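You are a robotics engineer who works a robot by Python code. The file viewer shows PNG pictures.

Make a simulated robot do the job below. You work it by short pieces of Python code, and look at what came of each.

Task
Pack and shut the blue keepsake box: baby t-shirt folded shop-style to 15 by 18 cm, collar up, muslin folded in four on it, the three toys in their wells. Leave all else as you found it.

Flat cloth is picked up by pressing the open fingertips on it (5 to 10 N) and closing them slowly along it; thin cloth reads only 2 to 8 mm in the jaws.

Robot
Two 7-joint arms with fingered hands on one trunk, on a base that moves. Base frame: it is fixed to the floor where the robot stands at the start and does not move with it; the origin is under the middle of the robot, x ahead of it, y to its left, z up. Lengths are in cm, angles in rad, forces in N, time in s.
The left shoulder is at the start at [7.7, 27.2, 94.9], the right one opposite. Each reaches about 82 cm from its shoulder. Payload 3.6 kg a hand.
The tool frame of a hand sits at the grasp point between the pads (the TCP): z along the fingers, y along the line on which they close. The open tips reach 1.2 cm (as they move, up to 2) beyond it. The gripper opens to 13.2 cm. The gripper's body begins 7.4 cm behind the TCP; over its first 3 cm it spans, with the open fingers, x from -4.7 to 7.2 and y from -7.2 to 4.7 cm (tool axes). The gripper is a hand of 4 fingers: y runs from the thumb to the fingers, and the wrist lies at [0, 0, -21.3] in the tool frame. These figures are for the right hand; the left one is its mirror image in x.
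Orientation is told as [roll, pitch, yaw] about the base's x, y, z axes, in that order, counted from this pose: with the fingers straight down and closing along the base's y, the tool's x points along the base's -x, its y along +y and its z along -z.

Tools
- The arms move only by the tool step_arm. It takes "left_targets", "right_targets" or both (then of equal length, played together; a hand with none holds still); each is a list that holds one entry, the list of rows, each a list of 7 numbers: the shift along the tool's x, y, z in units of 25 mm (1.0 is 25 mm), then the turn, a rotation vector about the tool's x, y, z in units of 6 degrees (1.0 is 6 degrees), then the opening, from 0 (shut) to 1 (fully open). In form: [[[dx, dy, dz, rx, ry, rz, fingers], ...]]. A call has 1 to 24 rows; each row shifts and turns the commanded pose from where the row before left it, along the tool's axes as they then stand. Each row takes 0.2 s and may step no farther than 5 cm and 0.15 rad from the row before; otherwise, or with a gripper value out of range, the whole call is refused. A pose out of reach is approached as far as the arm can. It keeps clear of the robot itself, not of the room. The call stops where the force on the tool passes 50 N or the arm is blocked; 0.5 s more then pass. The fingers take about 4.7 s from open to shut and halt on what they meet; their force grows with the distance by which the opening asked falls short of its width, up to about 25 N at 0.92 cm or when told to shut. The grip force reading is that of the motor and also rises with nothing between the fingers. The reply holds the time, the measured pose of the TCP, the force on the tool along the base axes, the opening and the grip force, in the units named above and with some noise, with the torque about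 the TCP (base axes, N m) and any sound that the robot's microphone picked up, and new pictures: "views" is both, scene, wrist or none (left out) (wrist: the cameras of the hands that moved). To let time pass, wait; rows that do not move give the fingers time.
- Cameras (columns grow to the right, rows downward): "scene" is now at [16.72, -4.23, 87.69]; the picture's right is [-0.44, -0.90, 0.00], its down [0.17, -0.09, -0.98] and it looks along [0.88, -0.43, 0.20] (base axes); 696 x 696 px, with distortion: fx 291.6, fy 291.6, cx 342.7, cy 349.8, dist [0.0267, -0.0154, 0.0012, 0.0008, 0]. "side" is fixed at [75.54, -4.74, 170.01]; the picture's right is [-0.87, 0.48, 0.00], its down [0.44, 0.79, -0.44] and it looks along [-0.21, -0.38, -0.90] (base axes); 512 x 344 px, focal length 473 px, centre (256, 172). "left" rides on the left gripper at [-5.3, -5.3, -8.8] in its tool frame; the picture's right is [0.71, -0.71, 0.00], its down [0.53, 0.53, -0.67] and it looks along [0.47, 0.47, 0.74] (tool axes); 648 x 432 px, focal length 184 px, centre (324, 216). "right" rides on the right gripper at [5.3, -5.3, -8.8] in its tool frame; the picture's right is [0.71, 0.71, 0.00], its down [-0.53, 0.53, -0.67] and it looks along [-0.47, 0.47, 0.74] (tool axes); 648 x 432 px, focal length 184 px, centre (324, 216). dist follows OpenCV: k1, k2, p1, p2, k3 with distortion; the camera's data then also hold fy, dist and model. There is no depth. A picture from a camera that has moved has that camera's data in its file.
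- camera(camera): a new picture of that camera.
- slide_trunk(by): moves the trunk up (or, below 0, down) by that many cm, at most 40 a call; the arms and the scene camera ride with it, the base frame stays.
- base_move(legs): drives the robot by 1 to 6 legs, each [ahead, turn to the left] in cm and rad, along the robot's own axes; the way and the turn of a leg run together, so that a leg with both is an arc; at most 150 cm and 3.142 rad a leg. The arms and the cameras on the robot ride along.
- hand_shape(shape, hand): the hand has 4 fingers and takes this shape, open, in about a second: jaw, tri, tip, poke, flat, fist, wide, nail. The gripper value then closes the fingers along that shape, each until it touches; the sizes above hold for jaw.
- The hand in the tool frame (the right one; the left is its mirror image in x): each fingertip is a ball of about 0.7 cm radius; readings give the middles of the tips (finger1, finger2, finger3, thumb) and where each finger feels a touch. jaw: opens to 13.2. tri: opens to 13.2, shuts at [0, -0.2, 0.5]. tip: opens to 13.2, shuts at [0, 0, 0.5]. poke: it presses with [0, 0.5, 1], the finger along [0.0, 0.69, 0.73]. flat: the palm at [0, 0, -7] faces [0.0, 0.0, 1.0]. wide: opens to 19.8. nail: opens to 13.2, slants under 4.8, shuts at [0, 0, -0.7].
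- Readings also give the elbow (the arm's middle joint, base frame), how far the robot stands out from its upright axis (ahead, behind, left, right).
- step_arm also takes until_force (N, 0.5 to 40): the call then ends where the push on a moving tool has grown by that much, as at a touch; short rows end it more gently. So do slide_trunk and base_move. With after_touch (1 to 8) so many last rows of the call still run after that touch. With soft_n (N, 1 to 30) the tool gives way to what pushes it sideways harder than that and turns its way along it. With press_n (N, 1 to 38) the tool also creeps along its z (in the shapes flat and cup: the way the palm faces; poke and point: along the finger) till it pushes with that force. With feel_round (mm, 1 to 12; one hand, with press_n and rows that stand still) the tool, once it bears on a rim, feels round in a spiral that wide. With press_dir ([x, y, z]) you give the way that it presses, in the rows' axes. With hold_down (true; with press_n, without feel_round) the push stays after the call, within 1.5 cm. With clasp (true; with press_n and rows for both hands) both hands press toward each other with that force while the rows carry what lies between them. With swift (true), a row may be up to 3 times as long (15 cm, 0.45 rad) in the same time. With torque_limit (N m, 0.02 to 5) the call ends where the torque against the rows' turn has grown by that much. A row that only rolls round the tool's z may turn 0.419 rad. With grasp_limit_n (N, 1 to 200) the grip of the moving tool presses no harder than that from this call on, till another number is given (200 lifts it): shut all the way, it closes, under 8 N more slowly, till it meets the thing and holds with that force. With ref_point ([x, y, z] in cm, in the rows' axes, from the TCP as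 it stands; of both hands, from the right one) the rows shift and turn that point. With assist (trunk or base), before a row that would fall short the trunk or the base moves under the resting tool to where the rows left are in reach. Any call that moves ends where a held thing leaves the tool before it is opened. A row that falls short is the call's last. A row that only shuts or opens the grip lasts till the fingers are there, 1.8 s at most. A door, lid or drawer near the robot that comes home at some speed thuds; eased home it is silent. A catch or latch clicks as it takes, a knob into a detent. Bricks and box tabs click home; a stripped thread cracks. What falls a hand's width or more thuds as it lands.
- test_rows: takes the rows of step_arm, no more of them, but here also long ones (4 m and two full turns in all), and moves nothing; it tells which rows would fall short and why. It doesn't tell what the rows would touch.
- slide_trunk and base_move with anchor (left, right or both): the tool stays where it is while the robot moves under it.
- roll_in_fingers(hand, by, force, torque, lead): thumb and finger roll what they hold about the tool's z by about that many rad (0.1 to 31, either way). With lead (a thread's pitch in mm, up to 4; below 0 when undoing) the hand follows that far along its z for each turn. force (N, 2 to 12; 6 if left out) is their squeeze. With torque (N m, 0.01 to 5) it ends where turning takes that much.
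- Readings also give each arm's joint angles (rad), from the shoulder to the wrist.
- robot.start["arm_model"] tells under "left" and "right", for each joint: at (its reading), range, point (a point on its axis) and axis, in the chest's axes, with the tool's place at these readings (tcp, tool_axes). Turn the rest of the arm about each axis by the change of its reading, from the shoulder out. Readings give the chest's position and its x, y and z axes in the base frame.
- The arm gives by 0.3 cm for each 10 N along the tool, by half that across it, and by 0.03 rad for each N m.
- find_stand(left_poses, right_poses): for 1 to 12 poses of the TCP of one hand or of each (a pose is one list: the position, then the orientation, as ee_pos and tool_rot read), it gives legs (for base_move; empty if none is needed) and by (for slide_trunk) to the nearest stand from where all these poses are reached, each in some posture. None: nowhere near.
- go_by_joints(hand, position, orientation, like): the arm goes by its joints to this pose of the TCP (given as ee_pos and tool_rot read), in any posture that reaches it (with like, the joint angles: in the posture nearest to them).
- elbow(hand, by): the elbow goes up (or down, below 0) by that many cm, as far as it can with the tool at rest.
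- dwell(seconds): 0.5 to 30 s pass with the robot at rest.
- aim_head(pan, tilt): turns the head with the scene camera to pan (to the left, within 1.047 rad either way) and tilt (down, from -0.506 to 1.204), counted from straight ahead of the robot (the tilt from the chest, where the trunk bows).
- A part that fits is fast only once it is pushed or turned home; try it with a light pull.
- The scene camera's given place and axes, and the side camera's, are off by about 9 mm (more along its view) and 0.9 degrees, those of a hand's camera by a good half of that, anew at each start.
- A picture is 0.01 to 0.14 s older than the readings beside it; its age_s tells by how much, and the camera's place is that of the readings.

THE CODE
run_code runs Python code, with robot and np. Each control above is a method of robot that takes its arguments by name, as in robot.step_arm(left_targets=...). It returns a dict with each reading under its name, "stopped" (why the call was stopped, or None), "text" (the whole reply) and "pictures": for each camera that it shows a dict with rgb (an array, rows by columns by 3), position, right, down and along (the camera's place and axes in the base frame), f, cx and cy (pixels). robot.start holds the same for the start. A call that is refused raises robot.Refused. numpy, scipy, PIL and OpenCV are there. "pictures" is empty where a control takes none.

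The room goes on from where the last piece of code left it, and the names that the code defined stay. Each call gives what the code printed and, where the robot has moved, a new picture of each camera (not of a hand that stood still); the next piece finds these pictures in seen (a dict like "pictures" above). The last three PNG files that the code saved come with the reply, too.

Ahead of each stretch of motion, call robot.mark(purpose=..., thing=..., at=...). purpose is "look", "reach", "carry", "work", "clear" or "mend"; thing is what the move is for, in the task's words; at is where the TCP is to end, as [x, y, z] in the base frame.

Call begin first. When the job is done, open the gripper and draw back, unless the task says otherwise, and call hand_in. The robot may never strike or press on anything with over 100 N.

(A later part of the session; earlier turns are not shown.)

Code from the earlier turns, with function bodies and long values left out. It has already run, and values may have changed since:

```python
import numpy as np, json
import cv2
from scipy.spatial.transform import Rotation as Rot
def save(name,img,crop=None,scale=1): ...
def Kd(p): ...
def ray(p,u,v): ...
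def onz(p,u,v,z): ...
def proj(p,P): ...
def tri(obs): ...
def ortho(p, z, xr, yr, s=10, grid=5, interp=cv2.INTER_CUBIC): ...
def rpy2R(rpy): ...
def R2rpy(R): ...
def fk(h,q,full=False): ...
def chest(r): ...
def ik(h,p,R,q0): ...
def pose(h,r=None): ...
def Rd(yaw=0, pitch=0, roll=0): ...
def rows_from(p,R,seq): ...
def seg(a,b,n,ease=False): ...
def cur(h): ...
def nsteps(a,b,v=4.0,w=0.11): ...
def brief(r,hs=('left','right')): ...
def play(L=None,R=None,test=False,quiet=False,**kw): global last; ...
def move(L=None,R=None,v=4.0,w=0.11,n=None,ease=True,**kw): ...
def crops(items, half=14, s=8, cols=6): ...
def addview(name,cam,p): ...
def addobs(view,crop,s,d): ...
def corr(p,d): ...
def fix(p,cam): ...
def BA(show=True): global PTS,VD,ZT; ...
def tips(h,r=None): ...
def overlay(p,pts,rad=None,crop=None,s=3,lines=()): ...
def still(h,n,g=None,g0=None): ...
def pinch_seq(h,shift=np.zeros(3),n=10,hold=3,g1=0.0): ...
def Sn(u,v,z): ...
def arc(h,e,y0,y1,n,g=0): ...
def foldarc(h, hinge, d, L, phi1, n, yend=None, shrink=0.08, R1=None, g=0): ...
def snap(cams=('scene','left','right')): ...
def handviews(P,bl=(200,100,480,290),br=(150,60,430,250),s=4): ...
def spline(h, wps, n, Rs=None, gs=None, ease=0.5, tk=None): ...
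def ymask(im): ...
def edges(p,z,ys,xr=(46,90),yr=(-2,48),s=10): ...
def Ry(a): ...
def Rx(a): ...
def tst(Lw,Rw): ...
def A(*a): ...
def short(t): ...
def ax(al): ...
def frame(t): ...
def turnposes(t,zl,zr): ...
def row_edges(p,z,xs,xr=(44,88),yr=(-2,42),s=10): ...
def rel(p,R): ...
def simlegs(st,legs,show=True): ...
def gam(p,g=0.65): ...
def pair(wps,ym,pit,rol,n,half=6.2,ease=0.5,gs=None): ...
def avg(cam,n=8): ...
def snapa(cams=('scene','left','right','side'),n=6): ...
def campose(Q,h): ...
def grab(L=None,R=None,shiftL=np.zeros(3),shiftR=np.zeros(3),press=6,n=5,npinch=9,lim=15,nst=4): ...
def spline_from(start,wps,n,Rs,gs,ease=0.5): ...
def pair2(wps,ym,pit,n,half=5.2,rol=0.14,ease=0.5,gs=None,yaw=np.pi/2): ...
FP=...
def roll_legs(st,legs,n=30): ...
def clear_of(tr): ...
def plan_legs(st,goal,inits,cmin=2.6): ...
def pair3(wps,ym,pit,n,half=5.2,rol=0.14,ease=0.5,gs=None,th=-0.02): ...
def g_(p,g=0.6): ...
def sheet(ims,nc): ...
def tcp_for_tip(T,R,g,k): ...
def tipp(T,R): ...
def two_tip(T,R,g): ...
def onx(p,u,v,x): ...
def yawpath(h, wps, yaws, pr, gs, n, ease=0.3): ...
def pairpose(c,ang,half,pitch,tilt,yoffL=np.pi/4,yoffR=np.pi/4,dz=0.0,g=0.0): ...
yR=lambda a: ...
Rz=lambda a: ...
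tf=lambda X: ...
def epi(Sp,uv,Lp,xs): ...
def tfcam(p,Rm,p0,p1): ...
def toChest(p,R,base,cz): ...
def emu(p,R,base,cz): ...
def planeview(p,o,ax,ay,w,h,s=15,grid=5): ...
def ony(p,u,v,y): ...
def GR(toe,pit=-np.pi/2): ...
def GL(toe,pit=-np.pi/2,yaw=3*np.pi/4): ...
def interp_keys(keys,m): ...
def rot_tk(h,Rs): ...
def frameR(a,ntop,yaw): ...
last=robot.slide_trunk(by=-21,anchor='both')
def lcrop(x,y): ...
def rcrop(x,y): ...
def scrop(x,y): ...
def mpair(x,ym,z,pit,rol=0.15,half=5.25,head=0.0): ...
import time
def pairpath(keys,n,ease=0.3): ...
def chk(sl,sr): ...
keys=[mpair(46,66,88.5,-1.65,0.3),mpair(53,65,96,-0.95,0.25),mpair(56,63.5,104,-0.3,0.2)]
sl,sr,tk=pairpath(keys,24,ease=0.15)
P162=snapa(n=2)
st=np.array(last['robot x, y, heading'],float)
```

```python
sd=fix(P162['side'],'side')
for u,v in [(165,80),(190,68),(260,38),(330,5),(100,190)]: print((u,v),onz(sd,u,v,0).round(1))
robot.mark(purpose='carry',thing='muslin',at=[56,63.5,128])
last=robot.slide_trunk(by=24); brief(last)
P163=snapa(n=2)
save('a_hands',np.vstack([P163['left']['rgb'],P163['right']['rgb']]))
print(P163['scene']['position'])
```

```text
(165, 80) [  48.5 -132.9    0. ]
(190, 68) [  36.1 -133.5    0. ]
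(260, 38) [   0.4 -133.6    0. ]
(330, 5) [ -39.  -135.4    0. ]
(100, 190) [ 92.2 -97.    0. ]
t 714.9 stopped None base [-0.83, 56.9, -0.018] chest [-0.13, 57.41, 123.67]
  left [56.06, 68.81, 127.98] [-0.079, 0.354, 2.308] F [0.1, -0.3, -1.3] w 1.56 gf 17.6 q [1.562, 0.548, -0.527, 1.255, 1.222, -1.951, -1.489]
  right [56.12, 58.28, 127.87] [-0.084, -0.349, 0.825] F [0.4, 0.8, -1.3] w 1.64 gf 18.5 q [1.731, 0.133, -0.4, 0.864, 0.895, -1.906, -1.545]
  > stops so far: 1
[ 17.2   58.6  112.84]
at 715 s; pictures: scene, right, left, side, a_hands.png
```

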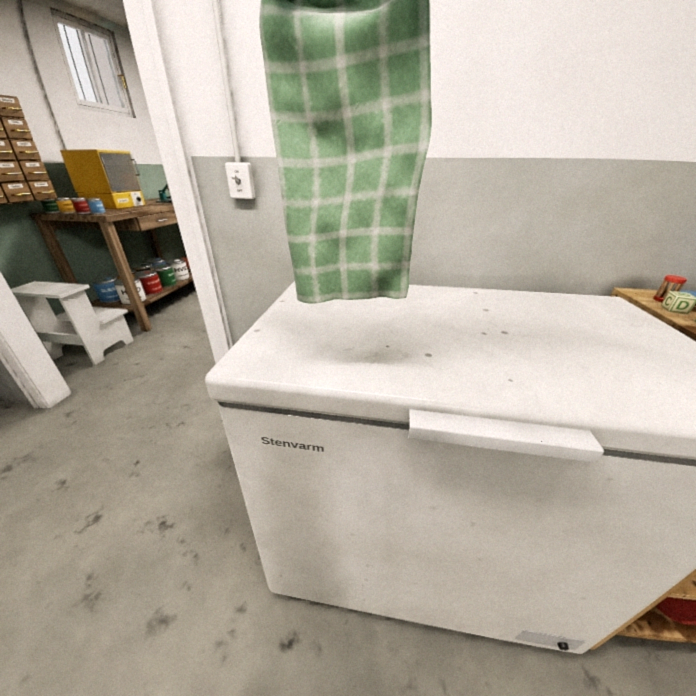

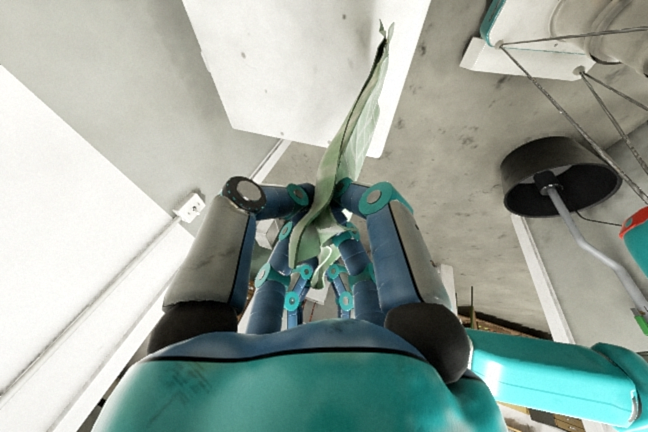

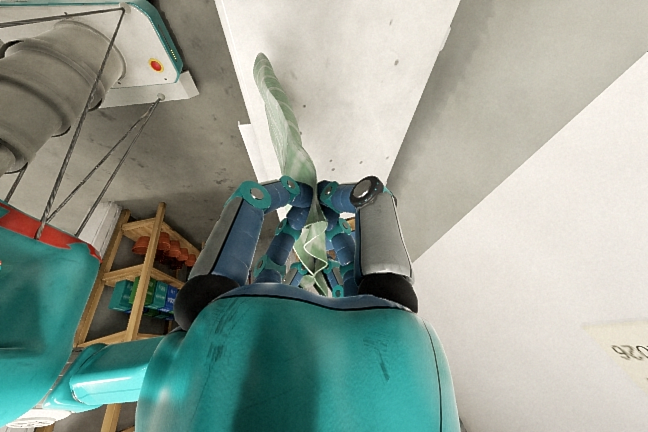

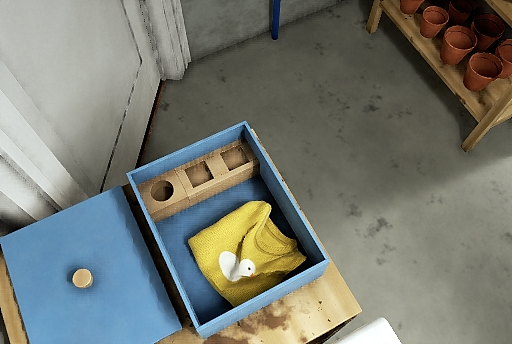

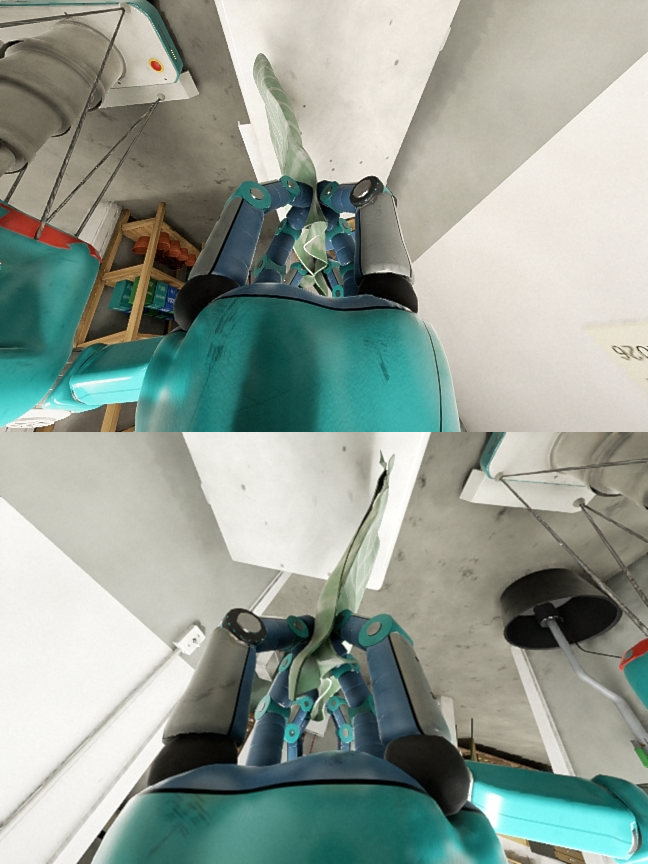

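```python
sc=fix(P163['scene'],'scene'); lc=fix(P163['left'],'left'); rc=fix(P163['right'],'right')
print('left bottom',tri([(sc,298,302),(lc,261,54)]))
print('right bottom',tri([(sc,408,297),(rc,381,22)]),tri([(sc,408,297),(rc,393,23)]))
save('a',P163['scene'],crop=(250,180,450,330),scale=4)
st=np.array(last['robot x, y, heading'],float)
best=plan_legs(st,np.array([17.5,-33.5,0.]),[[[0,-1.45],[80,0],[14,1.45]],[[5,-1.5],[75,0],[18,1.5]]],cmin=4.5)
```

```text
left bottom (array([56.23, 69.47, 96.26]), [0.23, 0.23])
right bottom (array([56.91, 53.67, 97.81]), [0.12, 0.12]) (array([55.28, 53.75, 98.41]), [0.02, 0.02])
[[0.0, -1.42], [84.68, -0.0], [10.63, 1.44]] end [ 17.49 -33.49  -0.  ] clear 4.5 cost 18.1 xmin -0.8
[[-0.0, -1.42], [84.68, -0.0], [10.63, 1.44]] end [ 17.49 -33.49  -0.  ] clear 4.5 cost 18.1 xmin -0.8
at 715 s; pictures: a.png
```

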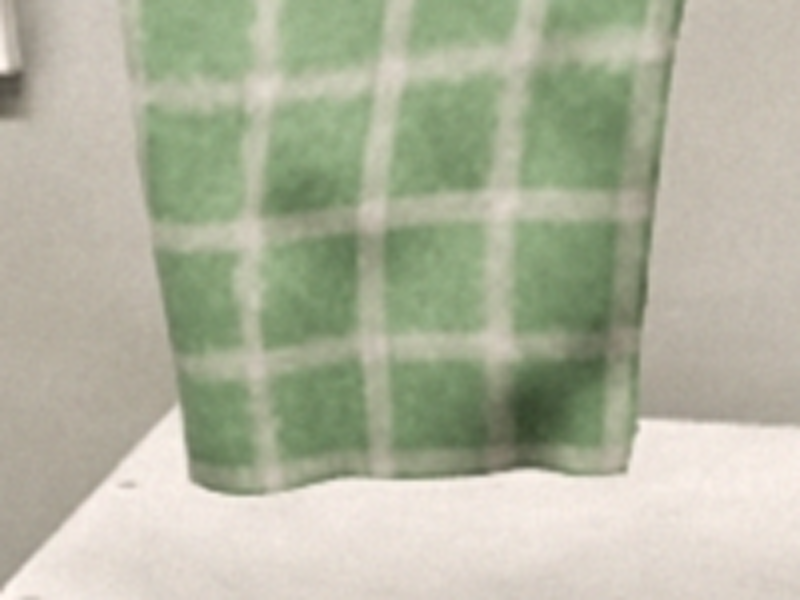

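```python
robot.mark(purpose='carry',thing='muslin',at=[74.5,-26,128])
last=robot.base_move(legs=[[0,-1.42],[84.0,0]]); brief(last)
st=np.array(last['robot x, y, heading'],float)
best=plan_legs(st,np.array([17.5,-33.5,0.]),[[[11,1.44]],[[1,0],[11,1.44]]],cmin=3.5)
```

```text
t 723.6 stopped None base [12.47, -25.14, -1.495] chest [12.2, -25.08, 123.68]
  left [28.75, -79.89, 128.12] [-0.078, 0.355, 0.832] F [-0.3, 0.2, -1.1] w 1.56 gf 17.7 q [1.564, 0.546, -0.527, 1.255, 1.222, -1.953, -1.485]
  right [18.27, -80.98, 128.03] [-0.084, -0.347, -0.648] F [0.7, -0.3, -1.4] w 1.64 gf 18.0 q [1.733, 0.134, -0.398, 0.862, 0.897, -1.908, -1.548]
  > stops so far: 1
[[7.51, 1.5]] end [ 17.48 -29.78   0.  ] clear 3.1 cost 87.4 xmin 12.5
[[2.04, -0.33], [9.28, 1.82]] end [ 17.22 -33.52   0.  ] clear 3.4 cost 8.1 xmin 12.1
at 724 s; pictures: scene, right, left, side
```

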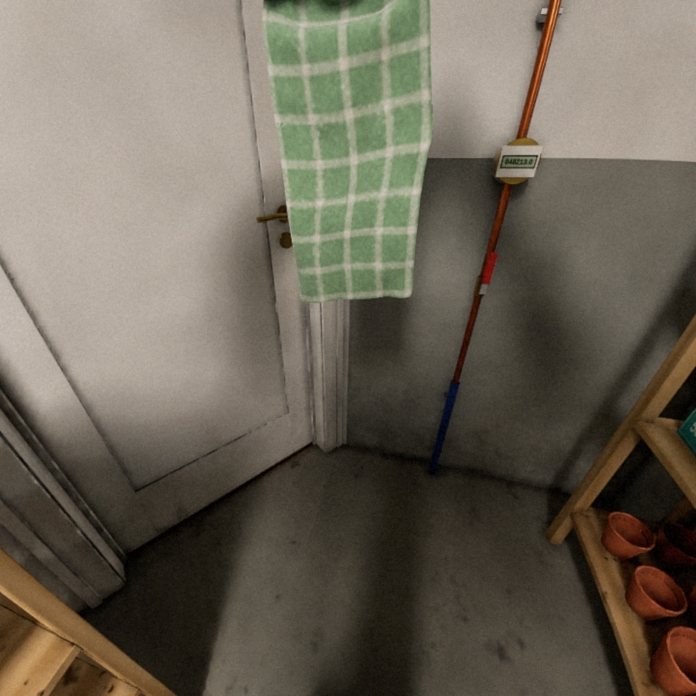

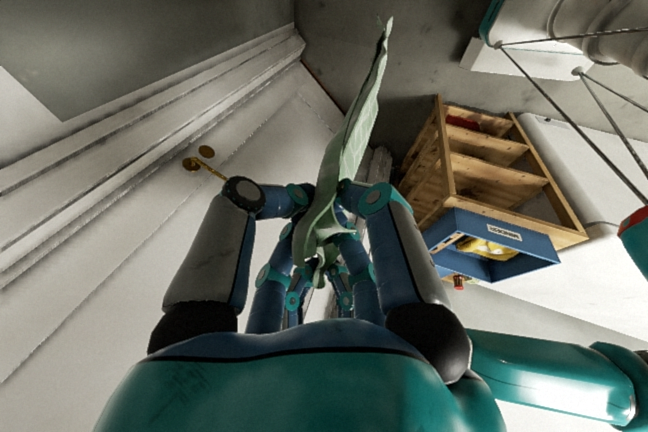

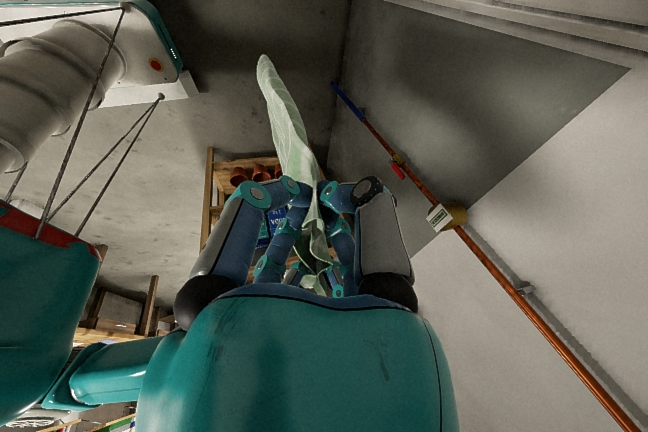

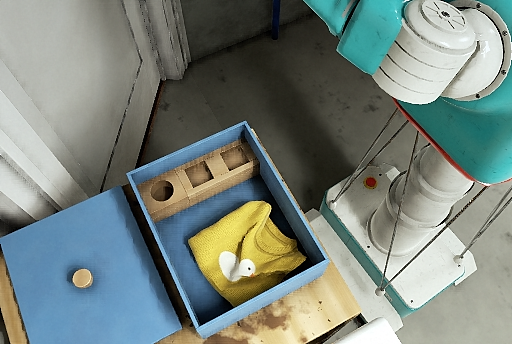

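```python
legs=[[3.0,0],[7.5,1.495]]
tr=roll_legs(st,legs); print(tr[-1],clear_of(tr).min())
last=robot.base_move(legs=legs); brief(last)
P164=snapa(n=3)
save('a_side',P164['side'],scale=2)
```

```text
[ 17.7  -32.77   0.  ] 2.9098252800677926
t 731.0 stopped None base [17.22, -39.66, 0.04] chest [17.06, -39.6, 123.7]
  left [72.49, -24.88, 128.25] [-0.077, 0.354, 2.368] F [-1.2, 1.4, -1.7] w 1.44 gf 18.4 q [1.566, 0.55, -0.525, 1.25, 1.223, -1.955, -1.489]
  right [73.11, -35.34, 128.13] [-0.084, -0.349, 0.885] F [0.4, 2.1, -1.0] w 1.64 gf 17.6 q [1.74, 0.127, -0.398, 0.848, 0.897, -1.901, -1.548]
  > stops so far: 1
at 731 s; pictures: scene, right, left, side, a_side.png
```

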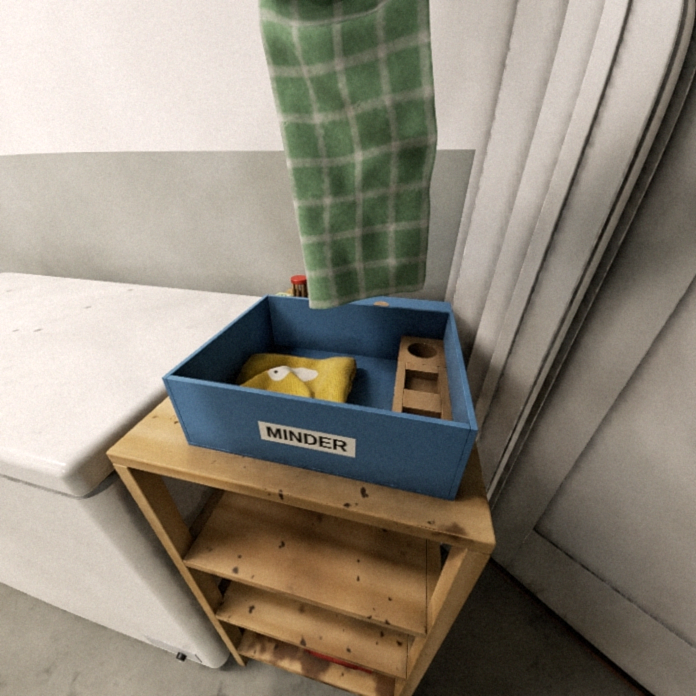

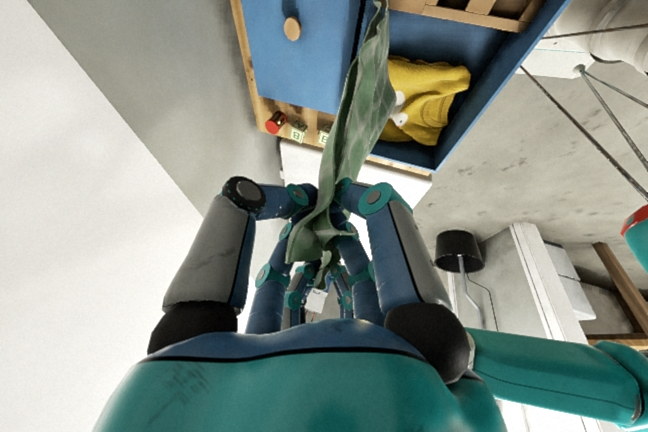

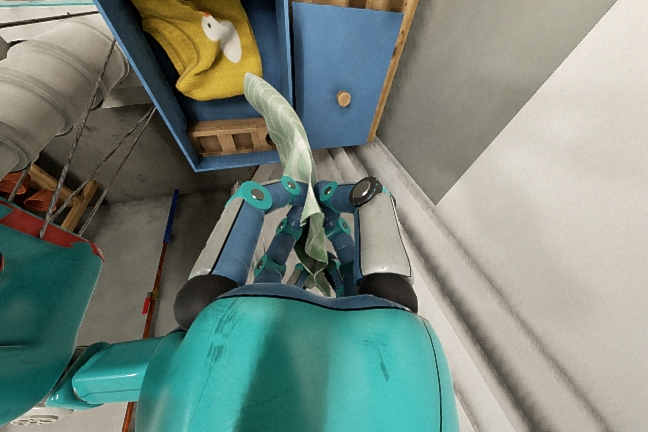

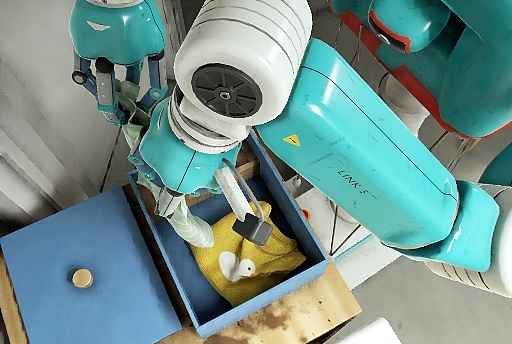

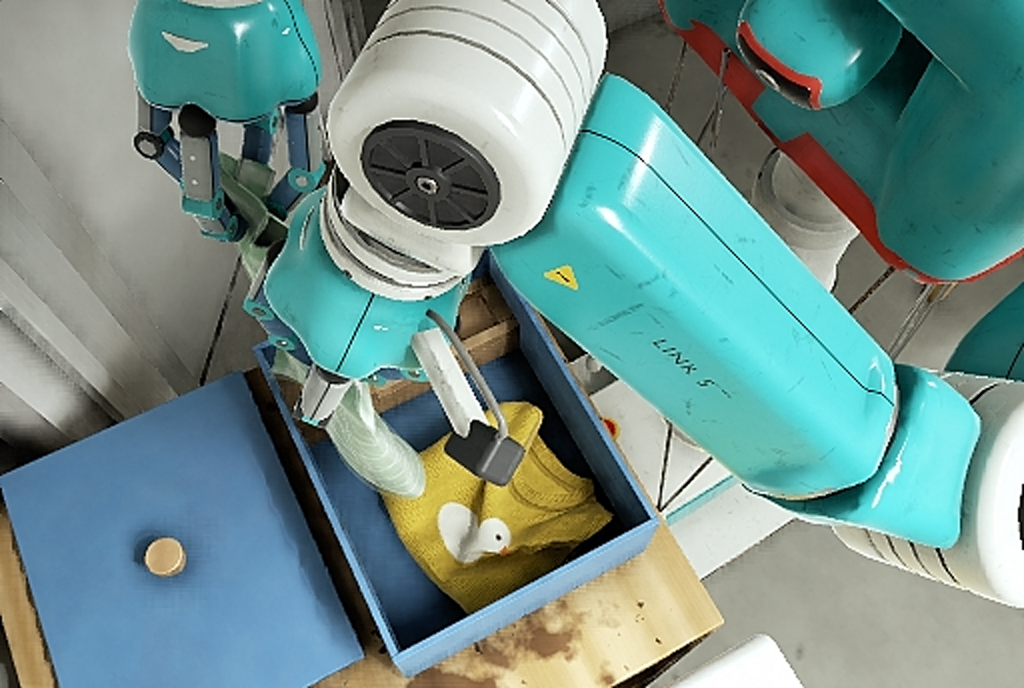

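```python
def crop2(ps,box,sc_):
    x0,y0,x1,y1=box
    return np.hstack([cv2.resize(p['rgb'][y0:y1,x0:x1],None,fx=sc_,fy=sc_,interpolation=cv2.INTER_CUBIC) for p in ps])
save('a',crop2([P163['left'],P164['left']],(230,40,390,300),4))
save('b',crop2([P163['right'],P164['right']],(260,0,420,320),3))
sc=fix(P164['scene'],'scene'); lc=fix(P164['left'],'left'); rc=fix(P164['right'],'right'); sd=fix(P164['side'],'side')
print('left bottom',tri([(sc,311,308),(lc,246,74)]),tri([(sc,311,308),(sd,210,246)]))
print('right bottom',onx(sc,424,289,73))
save('c',P164['scene'],crop=(240,0,460,330),scale=3)
print(last['left_fingertips'],last['right_fingertips']); print([l for l in last['text'].split('\n') if 'fingertips' in l])
```

```text
left bottom (array([ 70.36, -26.51,  96.84]), [0.22, 0.22]) (array([ 70.74, -26.56,  96.74]), [0.39, 0.39])
right bottom [ 73.   -40.97  99.77]
[[-0.65, -0.03, 0.2], [0.03, 0.91, 0.27], [0.87, -0.04, 0.18], [0.07, -1.0, 0.34]] [[0.61, 0.1, 0.13], [-0.02, 0.59, 0.19], [-0.98, -0.02, 0.42], [0.07, -0.9, 0.24]]
['left_fingertips: [[-0.65, -0.03, 0.2], [0.03, 0.91, 0.27], [0.87, -0.04, 0.18], [0.07, -1.0, 0.34]]', 'right_fingertips: [[0.61, 0.1, 0.13], [-0.02, 0.59, 0.19], [-0.98, -0.02, 0.42], [0.07, -0.9, 0.24]]']
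at 731 s; pictures: a.png, b.png, c.png
```

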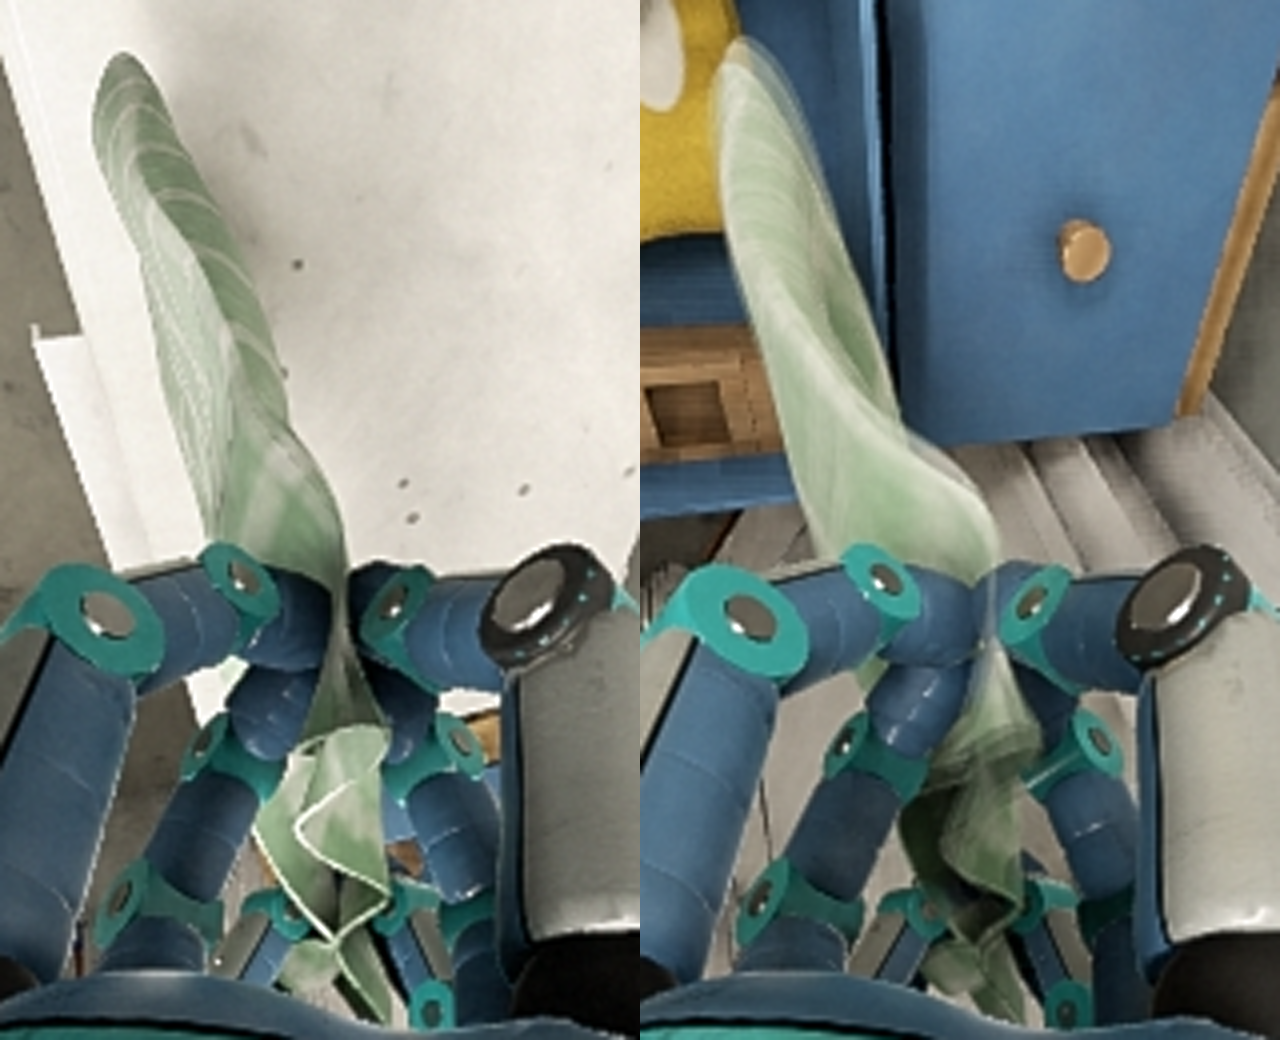

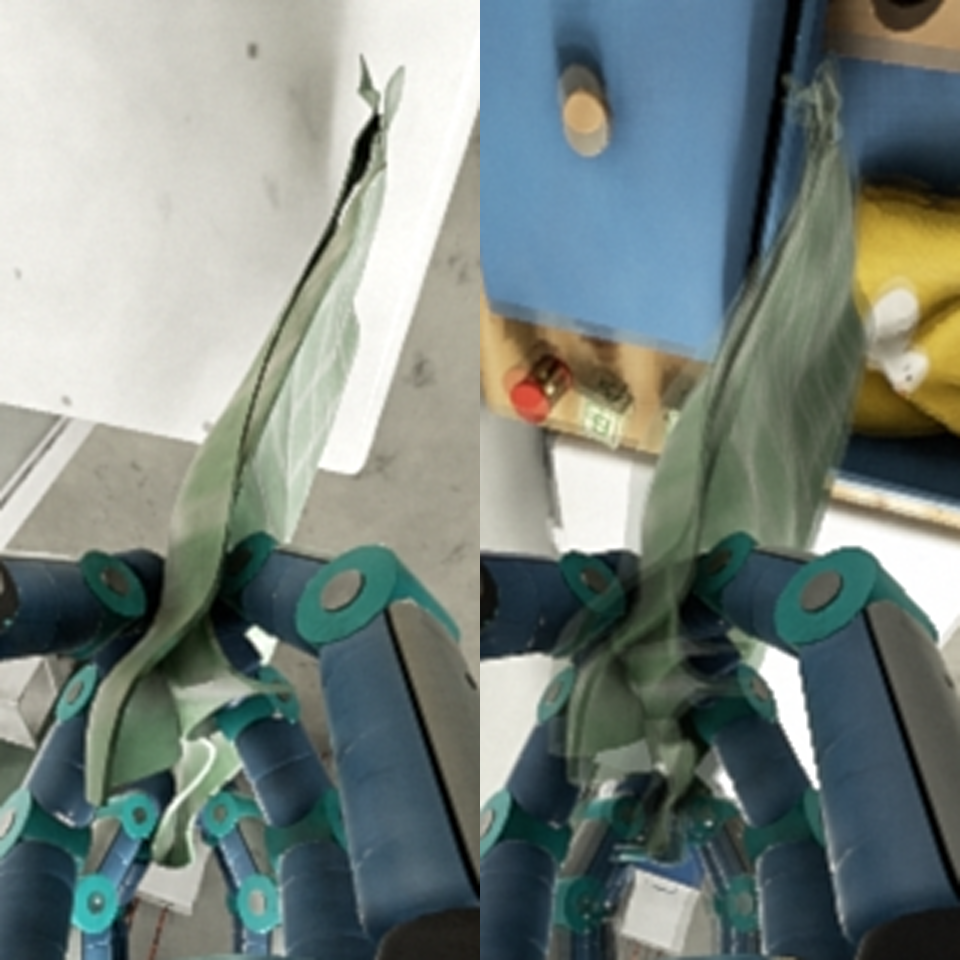

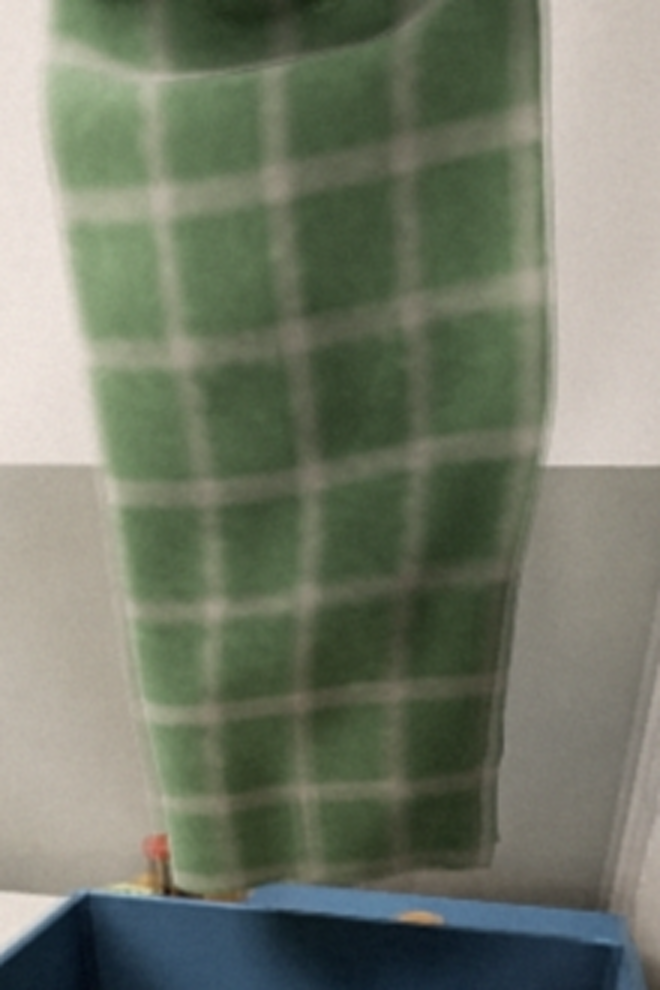

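```python
r_=robot.camera(camera='scene'); print(r_['text'][:900])
P165=snapa(n=2)
save('a',crop2([P163['left'],P165['left']],(230,40,390,300),4))
save('b',crop2([P163['right'],P165['right']],(260,0,420,320),3))
save('c',P165['scene'],crop=(240,0,460,330),scale=3)
```

```text
taken
at 734 s; pictures: a.png, b.png, c.png
```

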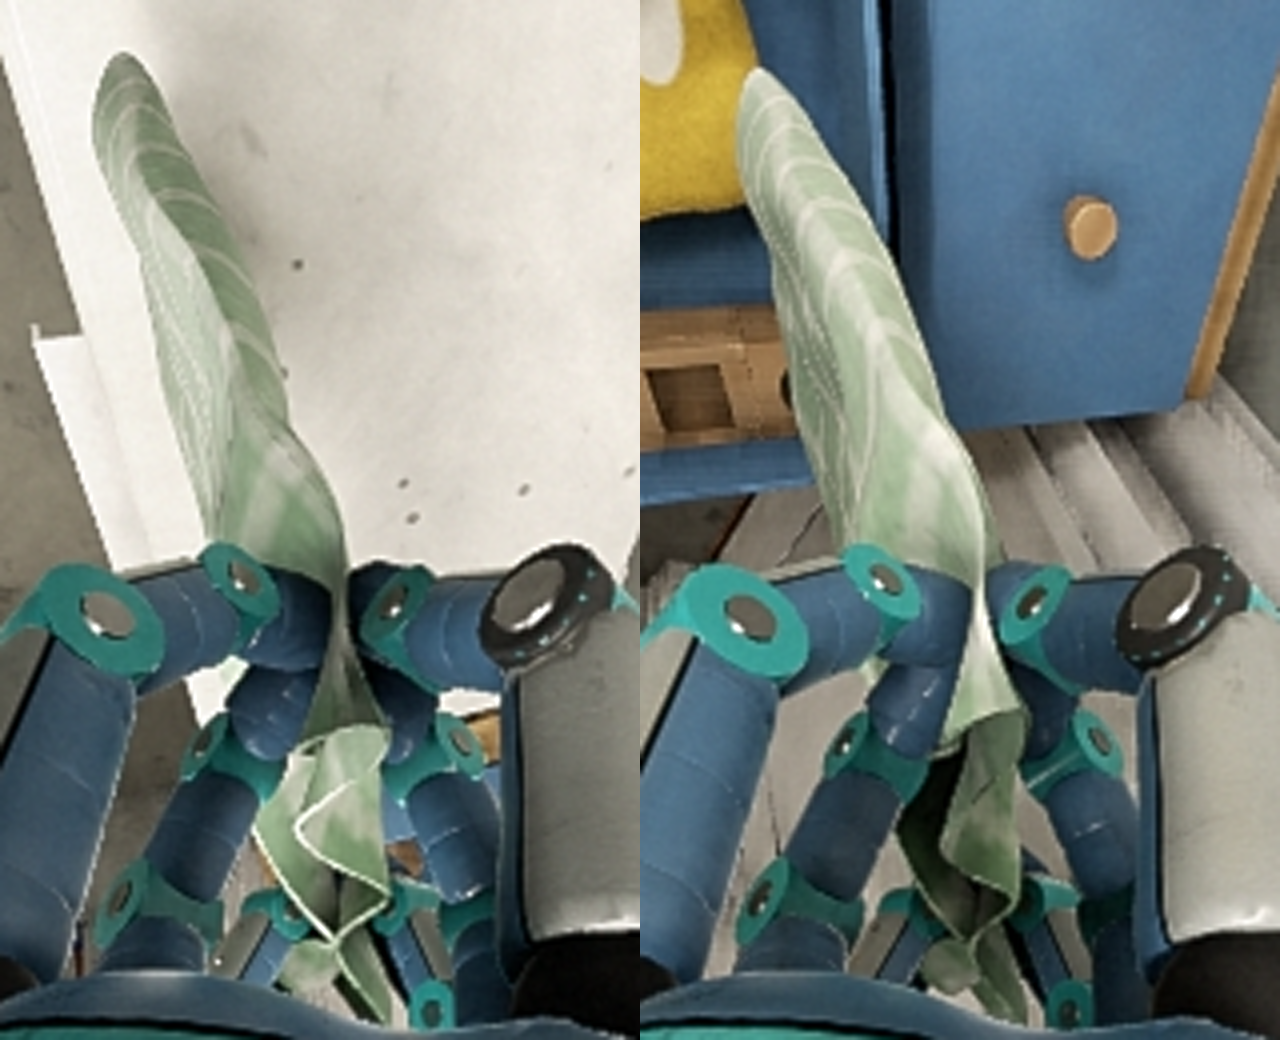

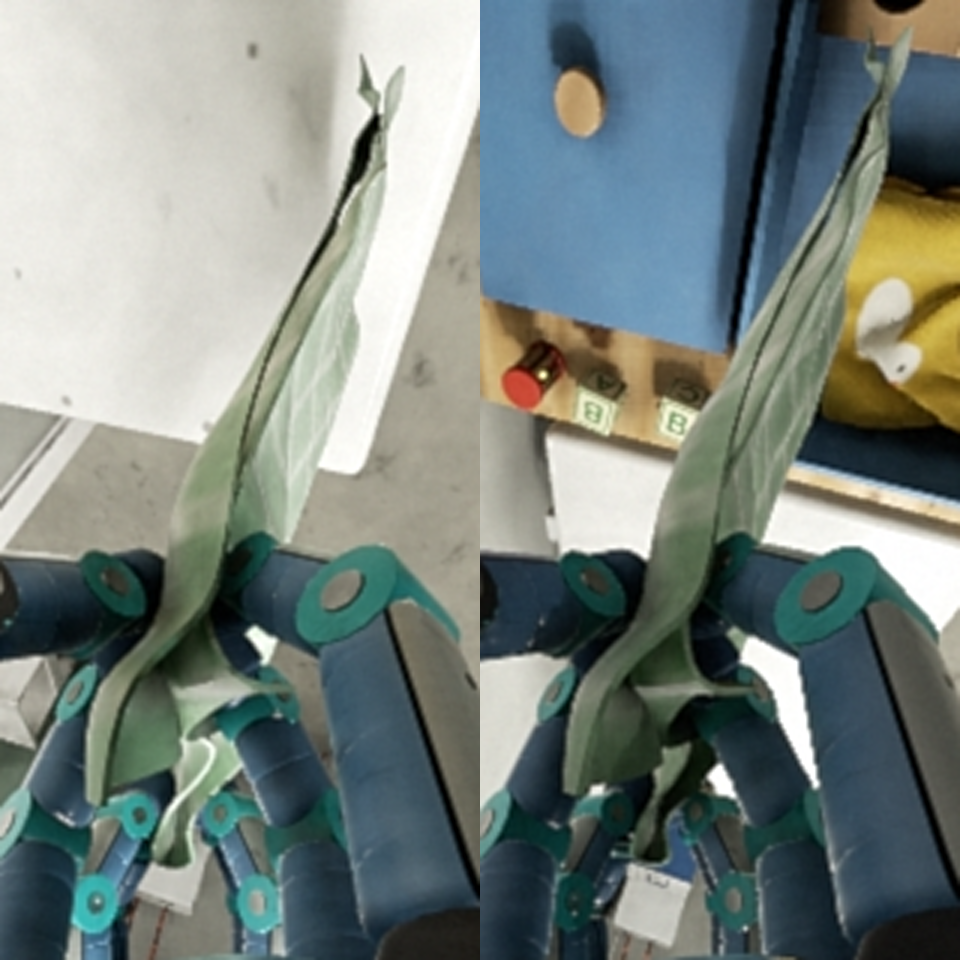

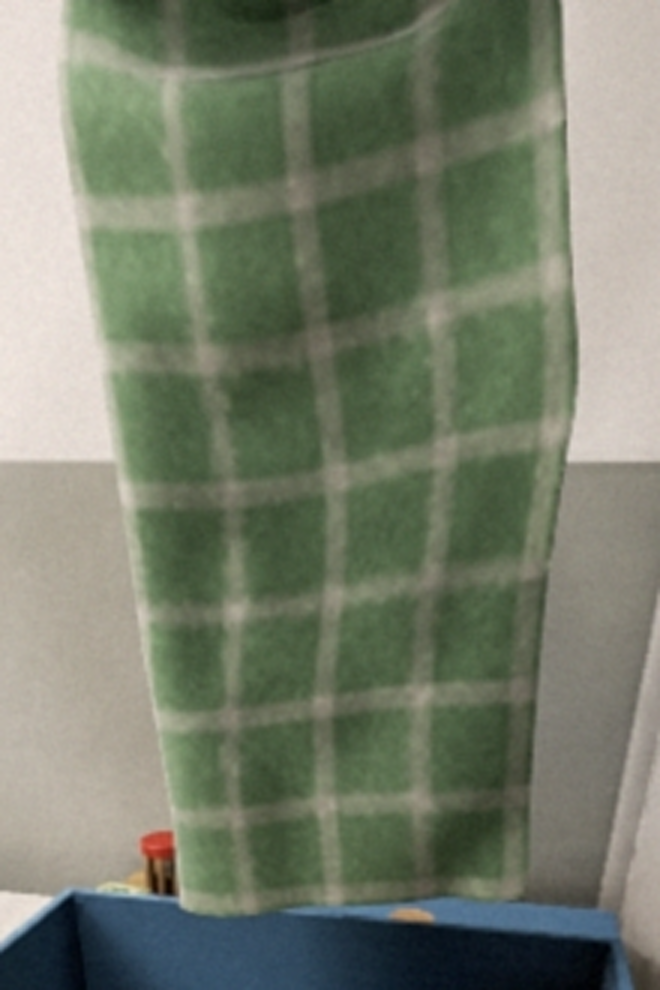

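```python
last=robot.dwell(seconds=0.5); brief(last)
P165=snapa(n=3)
sc=fix(P165['scene'],'scene'); lc=fix(P165['left'],'left'); rc=fix(P165['right'],'right'); sd=fix(P165['side'],'side')
print('left bottom',tri([(sc,301,304),(lc,259.5,57)]))
print('right bottom',tri([(sc,414,300),(rc,390.5,10)]),tri([(sc,414,300),(rc,403,9)]))
save('a',np.hstack([ortho(sd,88,(50,82),(-48,-12),16),ortho(lc,88,(50,82),(-48,-12),16)]))
save('b',np.hstack([ortho(rc,88,(50,82),(-48,-12),16),ortho(sc,88,(50,82),(-48,-12),16)]))
```

```text
t 734.9 stopped None base [17.23, -39.69, 0.04] chest [17.39, -39.72, 123.67]
  left [72.8, -24.94, 128.08] [-0.075, 0.356, 2.37] F [-0.1, -0.3, -1.4] w 1.44 gf 18.7 q [1.562, 0.552, -0.524, 1.255, 1.223, -1.953, -1.485]
  right [73.41, -35.36, 128.0] [-0.084, -0.349, 0.885] F [0.2, 0.9, -1.4] w 1.64 gf 17.8 q [1.742, 0.126, -0.4, 0.85, 0.895, -1.902, -1.546]
  > left_mean force: [-0.08, -0.37, -1.35]
  > right_mean force: [0.17, 0.8, -1.45]
  > stops so far: 1
left bottom (array([ 72.66, -24.89,  96.08]), [0.33, 0.33])
right bottom (array([ 73.6 , -41.01,  97.79]), [0.09, 0.09]) (array([ 72.06, -41.09,  98.37]), [0.09, 0.09])
at 735 s; pictures: scene, right, left, side, a.png, b.png
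```

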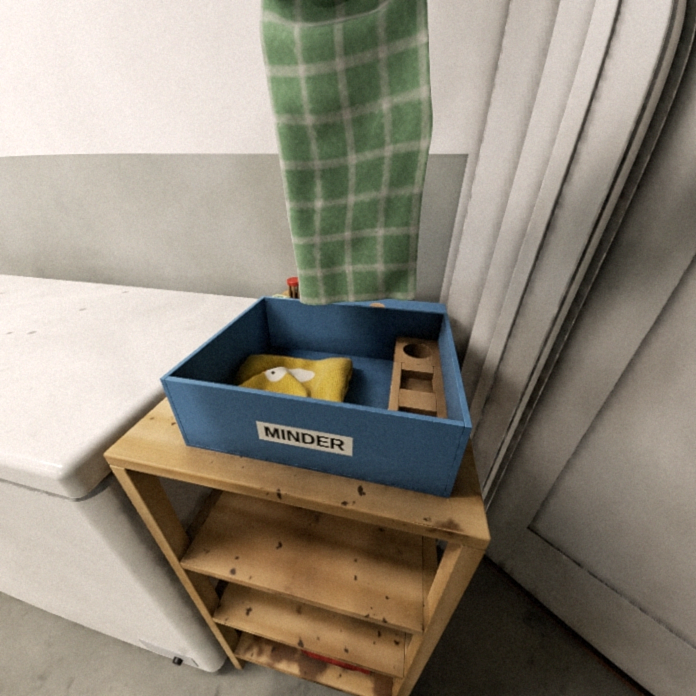

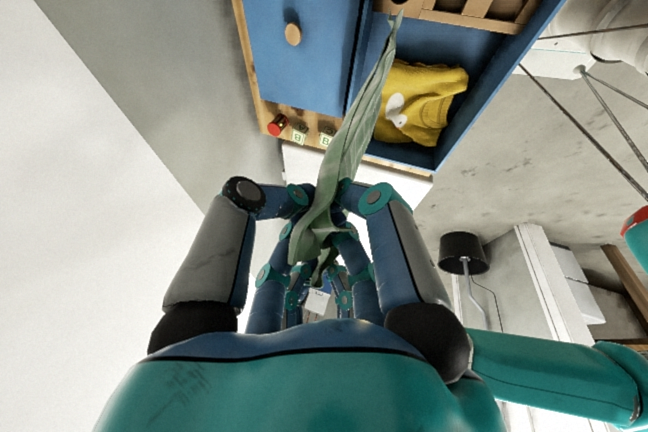

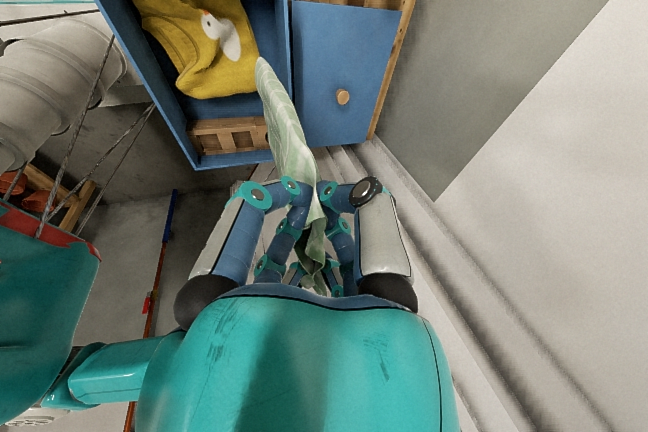

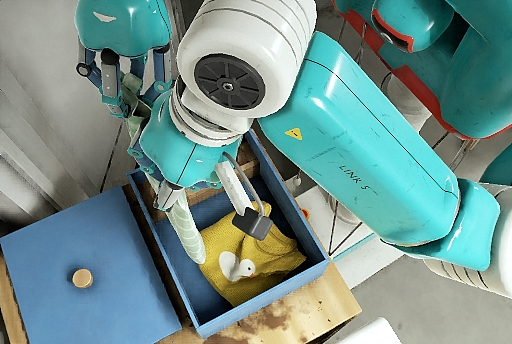

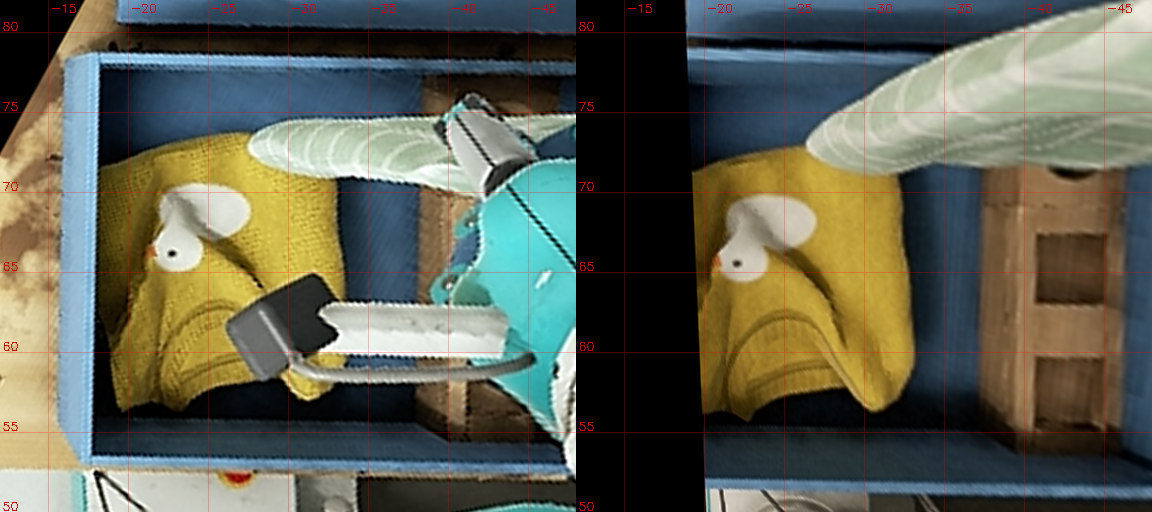

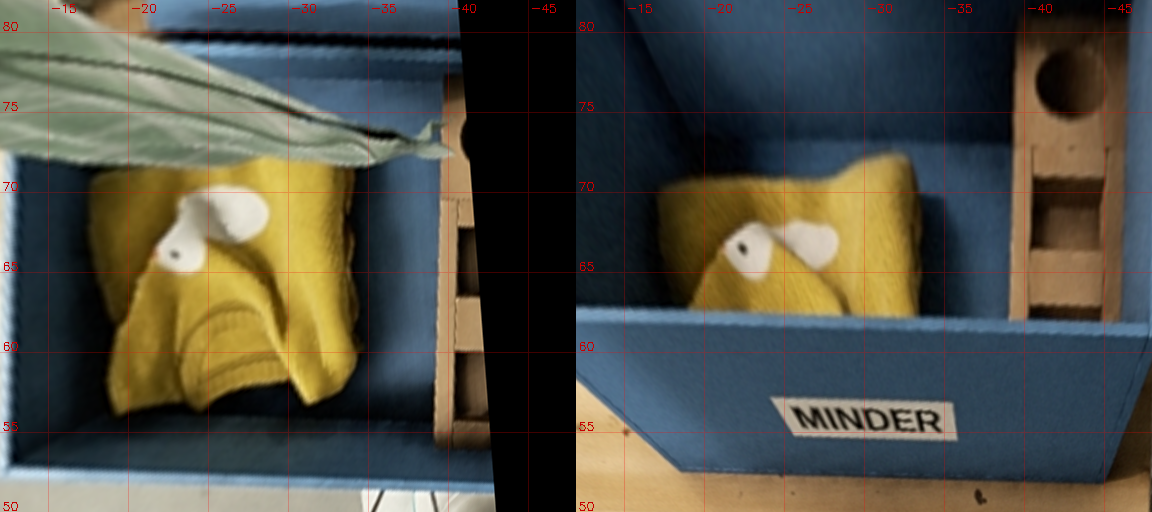

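```python
def mp2(x,ym,z,pit,rl=0.2,rr=0.2,dz=0.45,half=5.22,head=-0.02,dx=0.0):
    Lp,_=mpair(x,ym,z,pit,rl,half,head); _,Rp=mpair(x,ym,z,pit,rr,half,head)
    return (Lp[0]+np.array([dx,0,dz]),Lp[1],0.0),(Rp[0]-np.array([dx,0,dz]),Rp[1],0.0)
# test the whole lay first
full=[mp2(74.5,-26.3,121.5,-0.3),mp2(66.5,-26.3,114,-0.3),mp2(55,-26.3,104,-0.3),mp2(66,-26.8,98,-0.1),mp2(71,-27.2,91.5,-0.05,0.08,0.3)]
sl,sr,tk=pairpath(full,24,ease=0.0); chk(sl,sr); print(short(tst(sl,sr)))
sl,sr,tk=pairpath([mp2(74.0,-27.0,126,-0.3),mp2(74.5,-26.3,121.5,-0.3)],10,ease=0.8)
robot.mark(purpose='carry',thing='muslin',at=[74.5,-26.3,121.5])
play(sl,sr)
time.sleep(1.5)
P166=snapa(n=2)
```

```text
left max step 2.87 max rot 0.037
right max step 2.87 max rot 0.037
spacing [10.4 10.5 10.5 10.5 10.5 10.5 10.5 10.5 10.5 10.5 10.5 10.5 10.5 10.5 10.5 10.5 10.5 10.5 10.5 10.5 10.5 10.5 10.5 10.5]
every row is in reach
t 738.0 stopped None base [17.23, -39.69, 0.04] chest [17.38, -39.73, 123.73]
  left [74.59, -21.13, 122.06] [-0.079, 0.347, 2.295] F [0.0, -0.4, -1.3] w 1.44 gf 17.9 q [1.475, 0.707, -0.709, 1.304, 1.37, -1.752, -1.607]
  right [74.29, -31.55, 121.12] [-0.078, -0.345, 0.813] F [0.3, 0.9, -1.0] w 1.64 gf 17.9 q [1.667, 0.024, -0.463, 0.796, 0.822, -1.772, -1.468]
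  > left joints allow a turn about the tool's z of: [1.396, -4.712]
  > right joints allow a turn about the tool's z of: [1.222, -1.571]
  > stops so far: 1
at 738 s; pictures: scene, right, left, side
```

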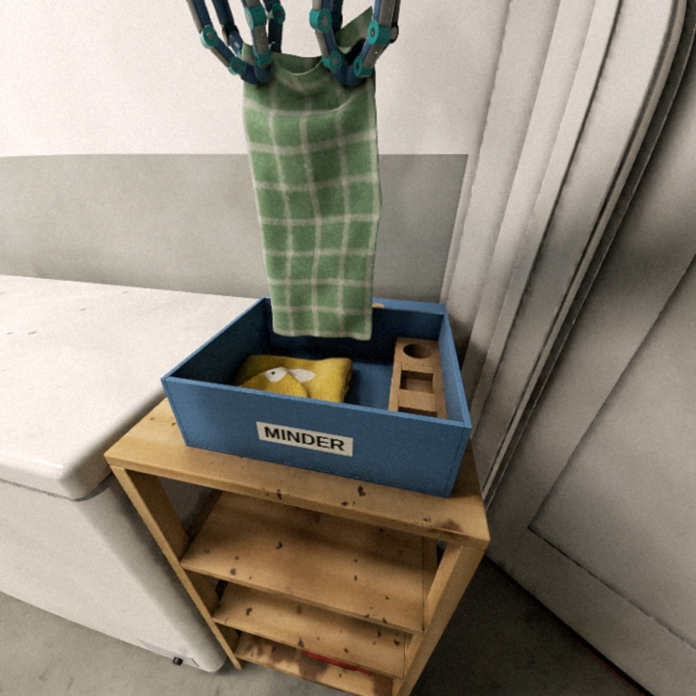

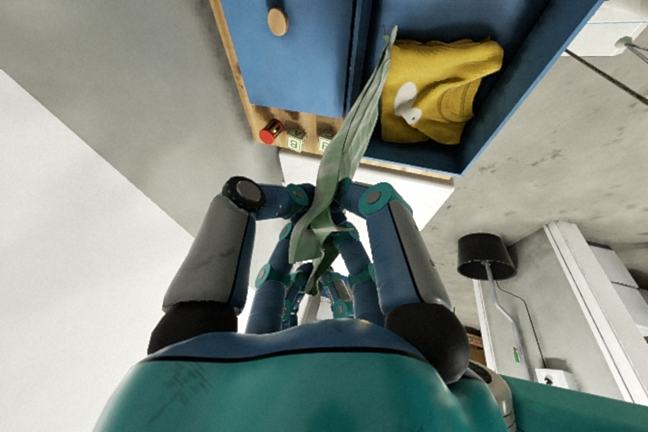

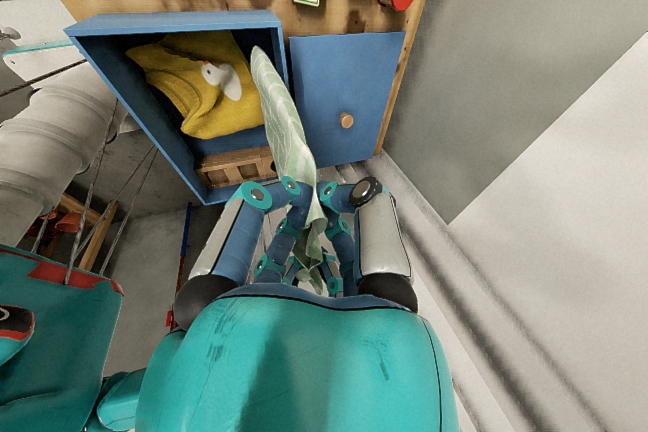

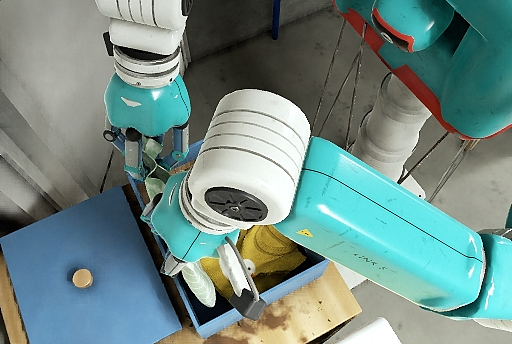

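```python
P166=snapa(n=2)
sc=fix(P166['scene'],'scene'); lc=fix(P166['left'],'left'); rc=fix(P166['right'],'right'); sd=fix(P166['side'],'side')
print('left bottom',tri([(sc,275,334),(lc,255,46)]),tri([(sc,275,334),(sd,211,307)]))
print('right bottom',tri([(sc,371,338),(rc,385,31)]),tri([(sc,371,338),(rc,397,27)]))
save('a',P166['scene'],crop=(180,0,440,400),scale=2.5)
```

```text
left bottom (array([ 74.17, -19.49,  89.76]), [0.37, 0.37]) (array([ 74.89, -19.64,  89.54]), [0.08, 0.08])
right bottom (array([ 74.14, -35.38,  91.01]), [0.21, 0.21]) (array([ 72.62, -35.7 ,  91.83]), [0.01, 0.01])
at 738 s; pictures: a.png
```

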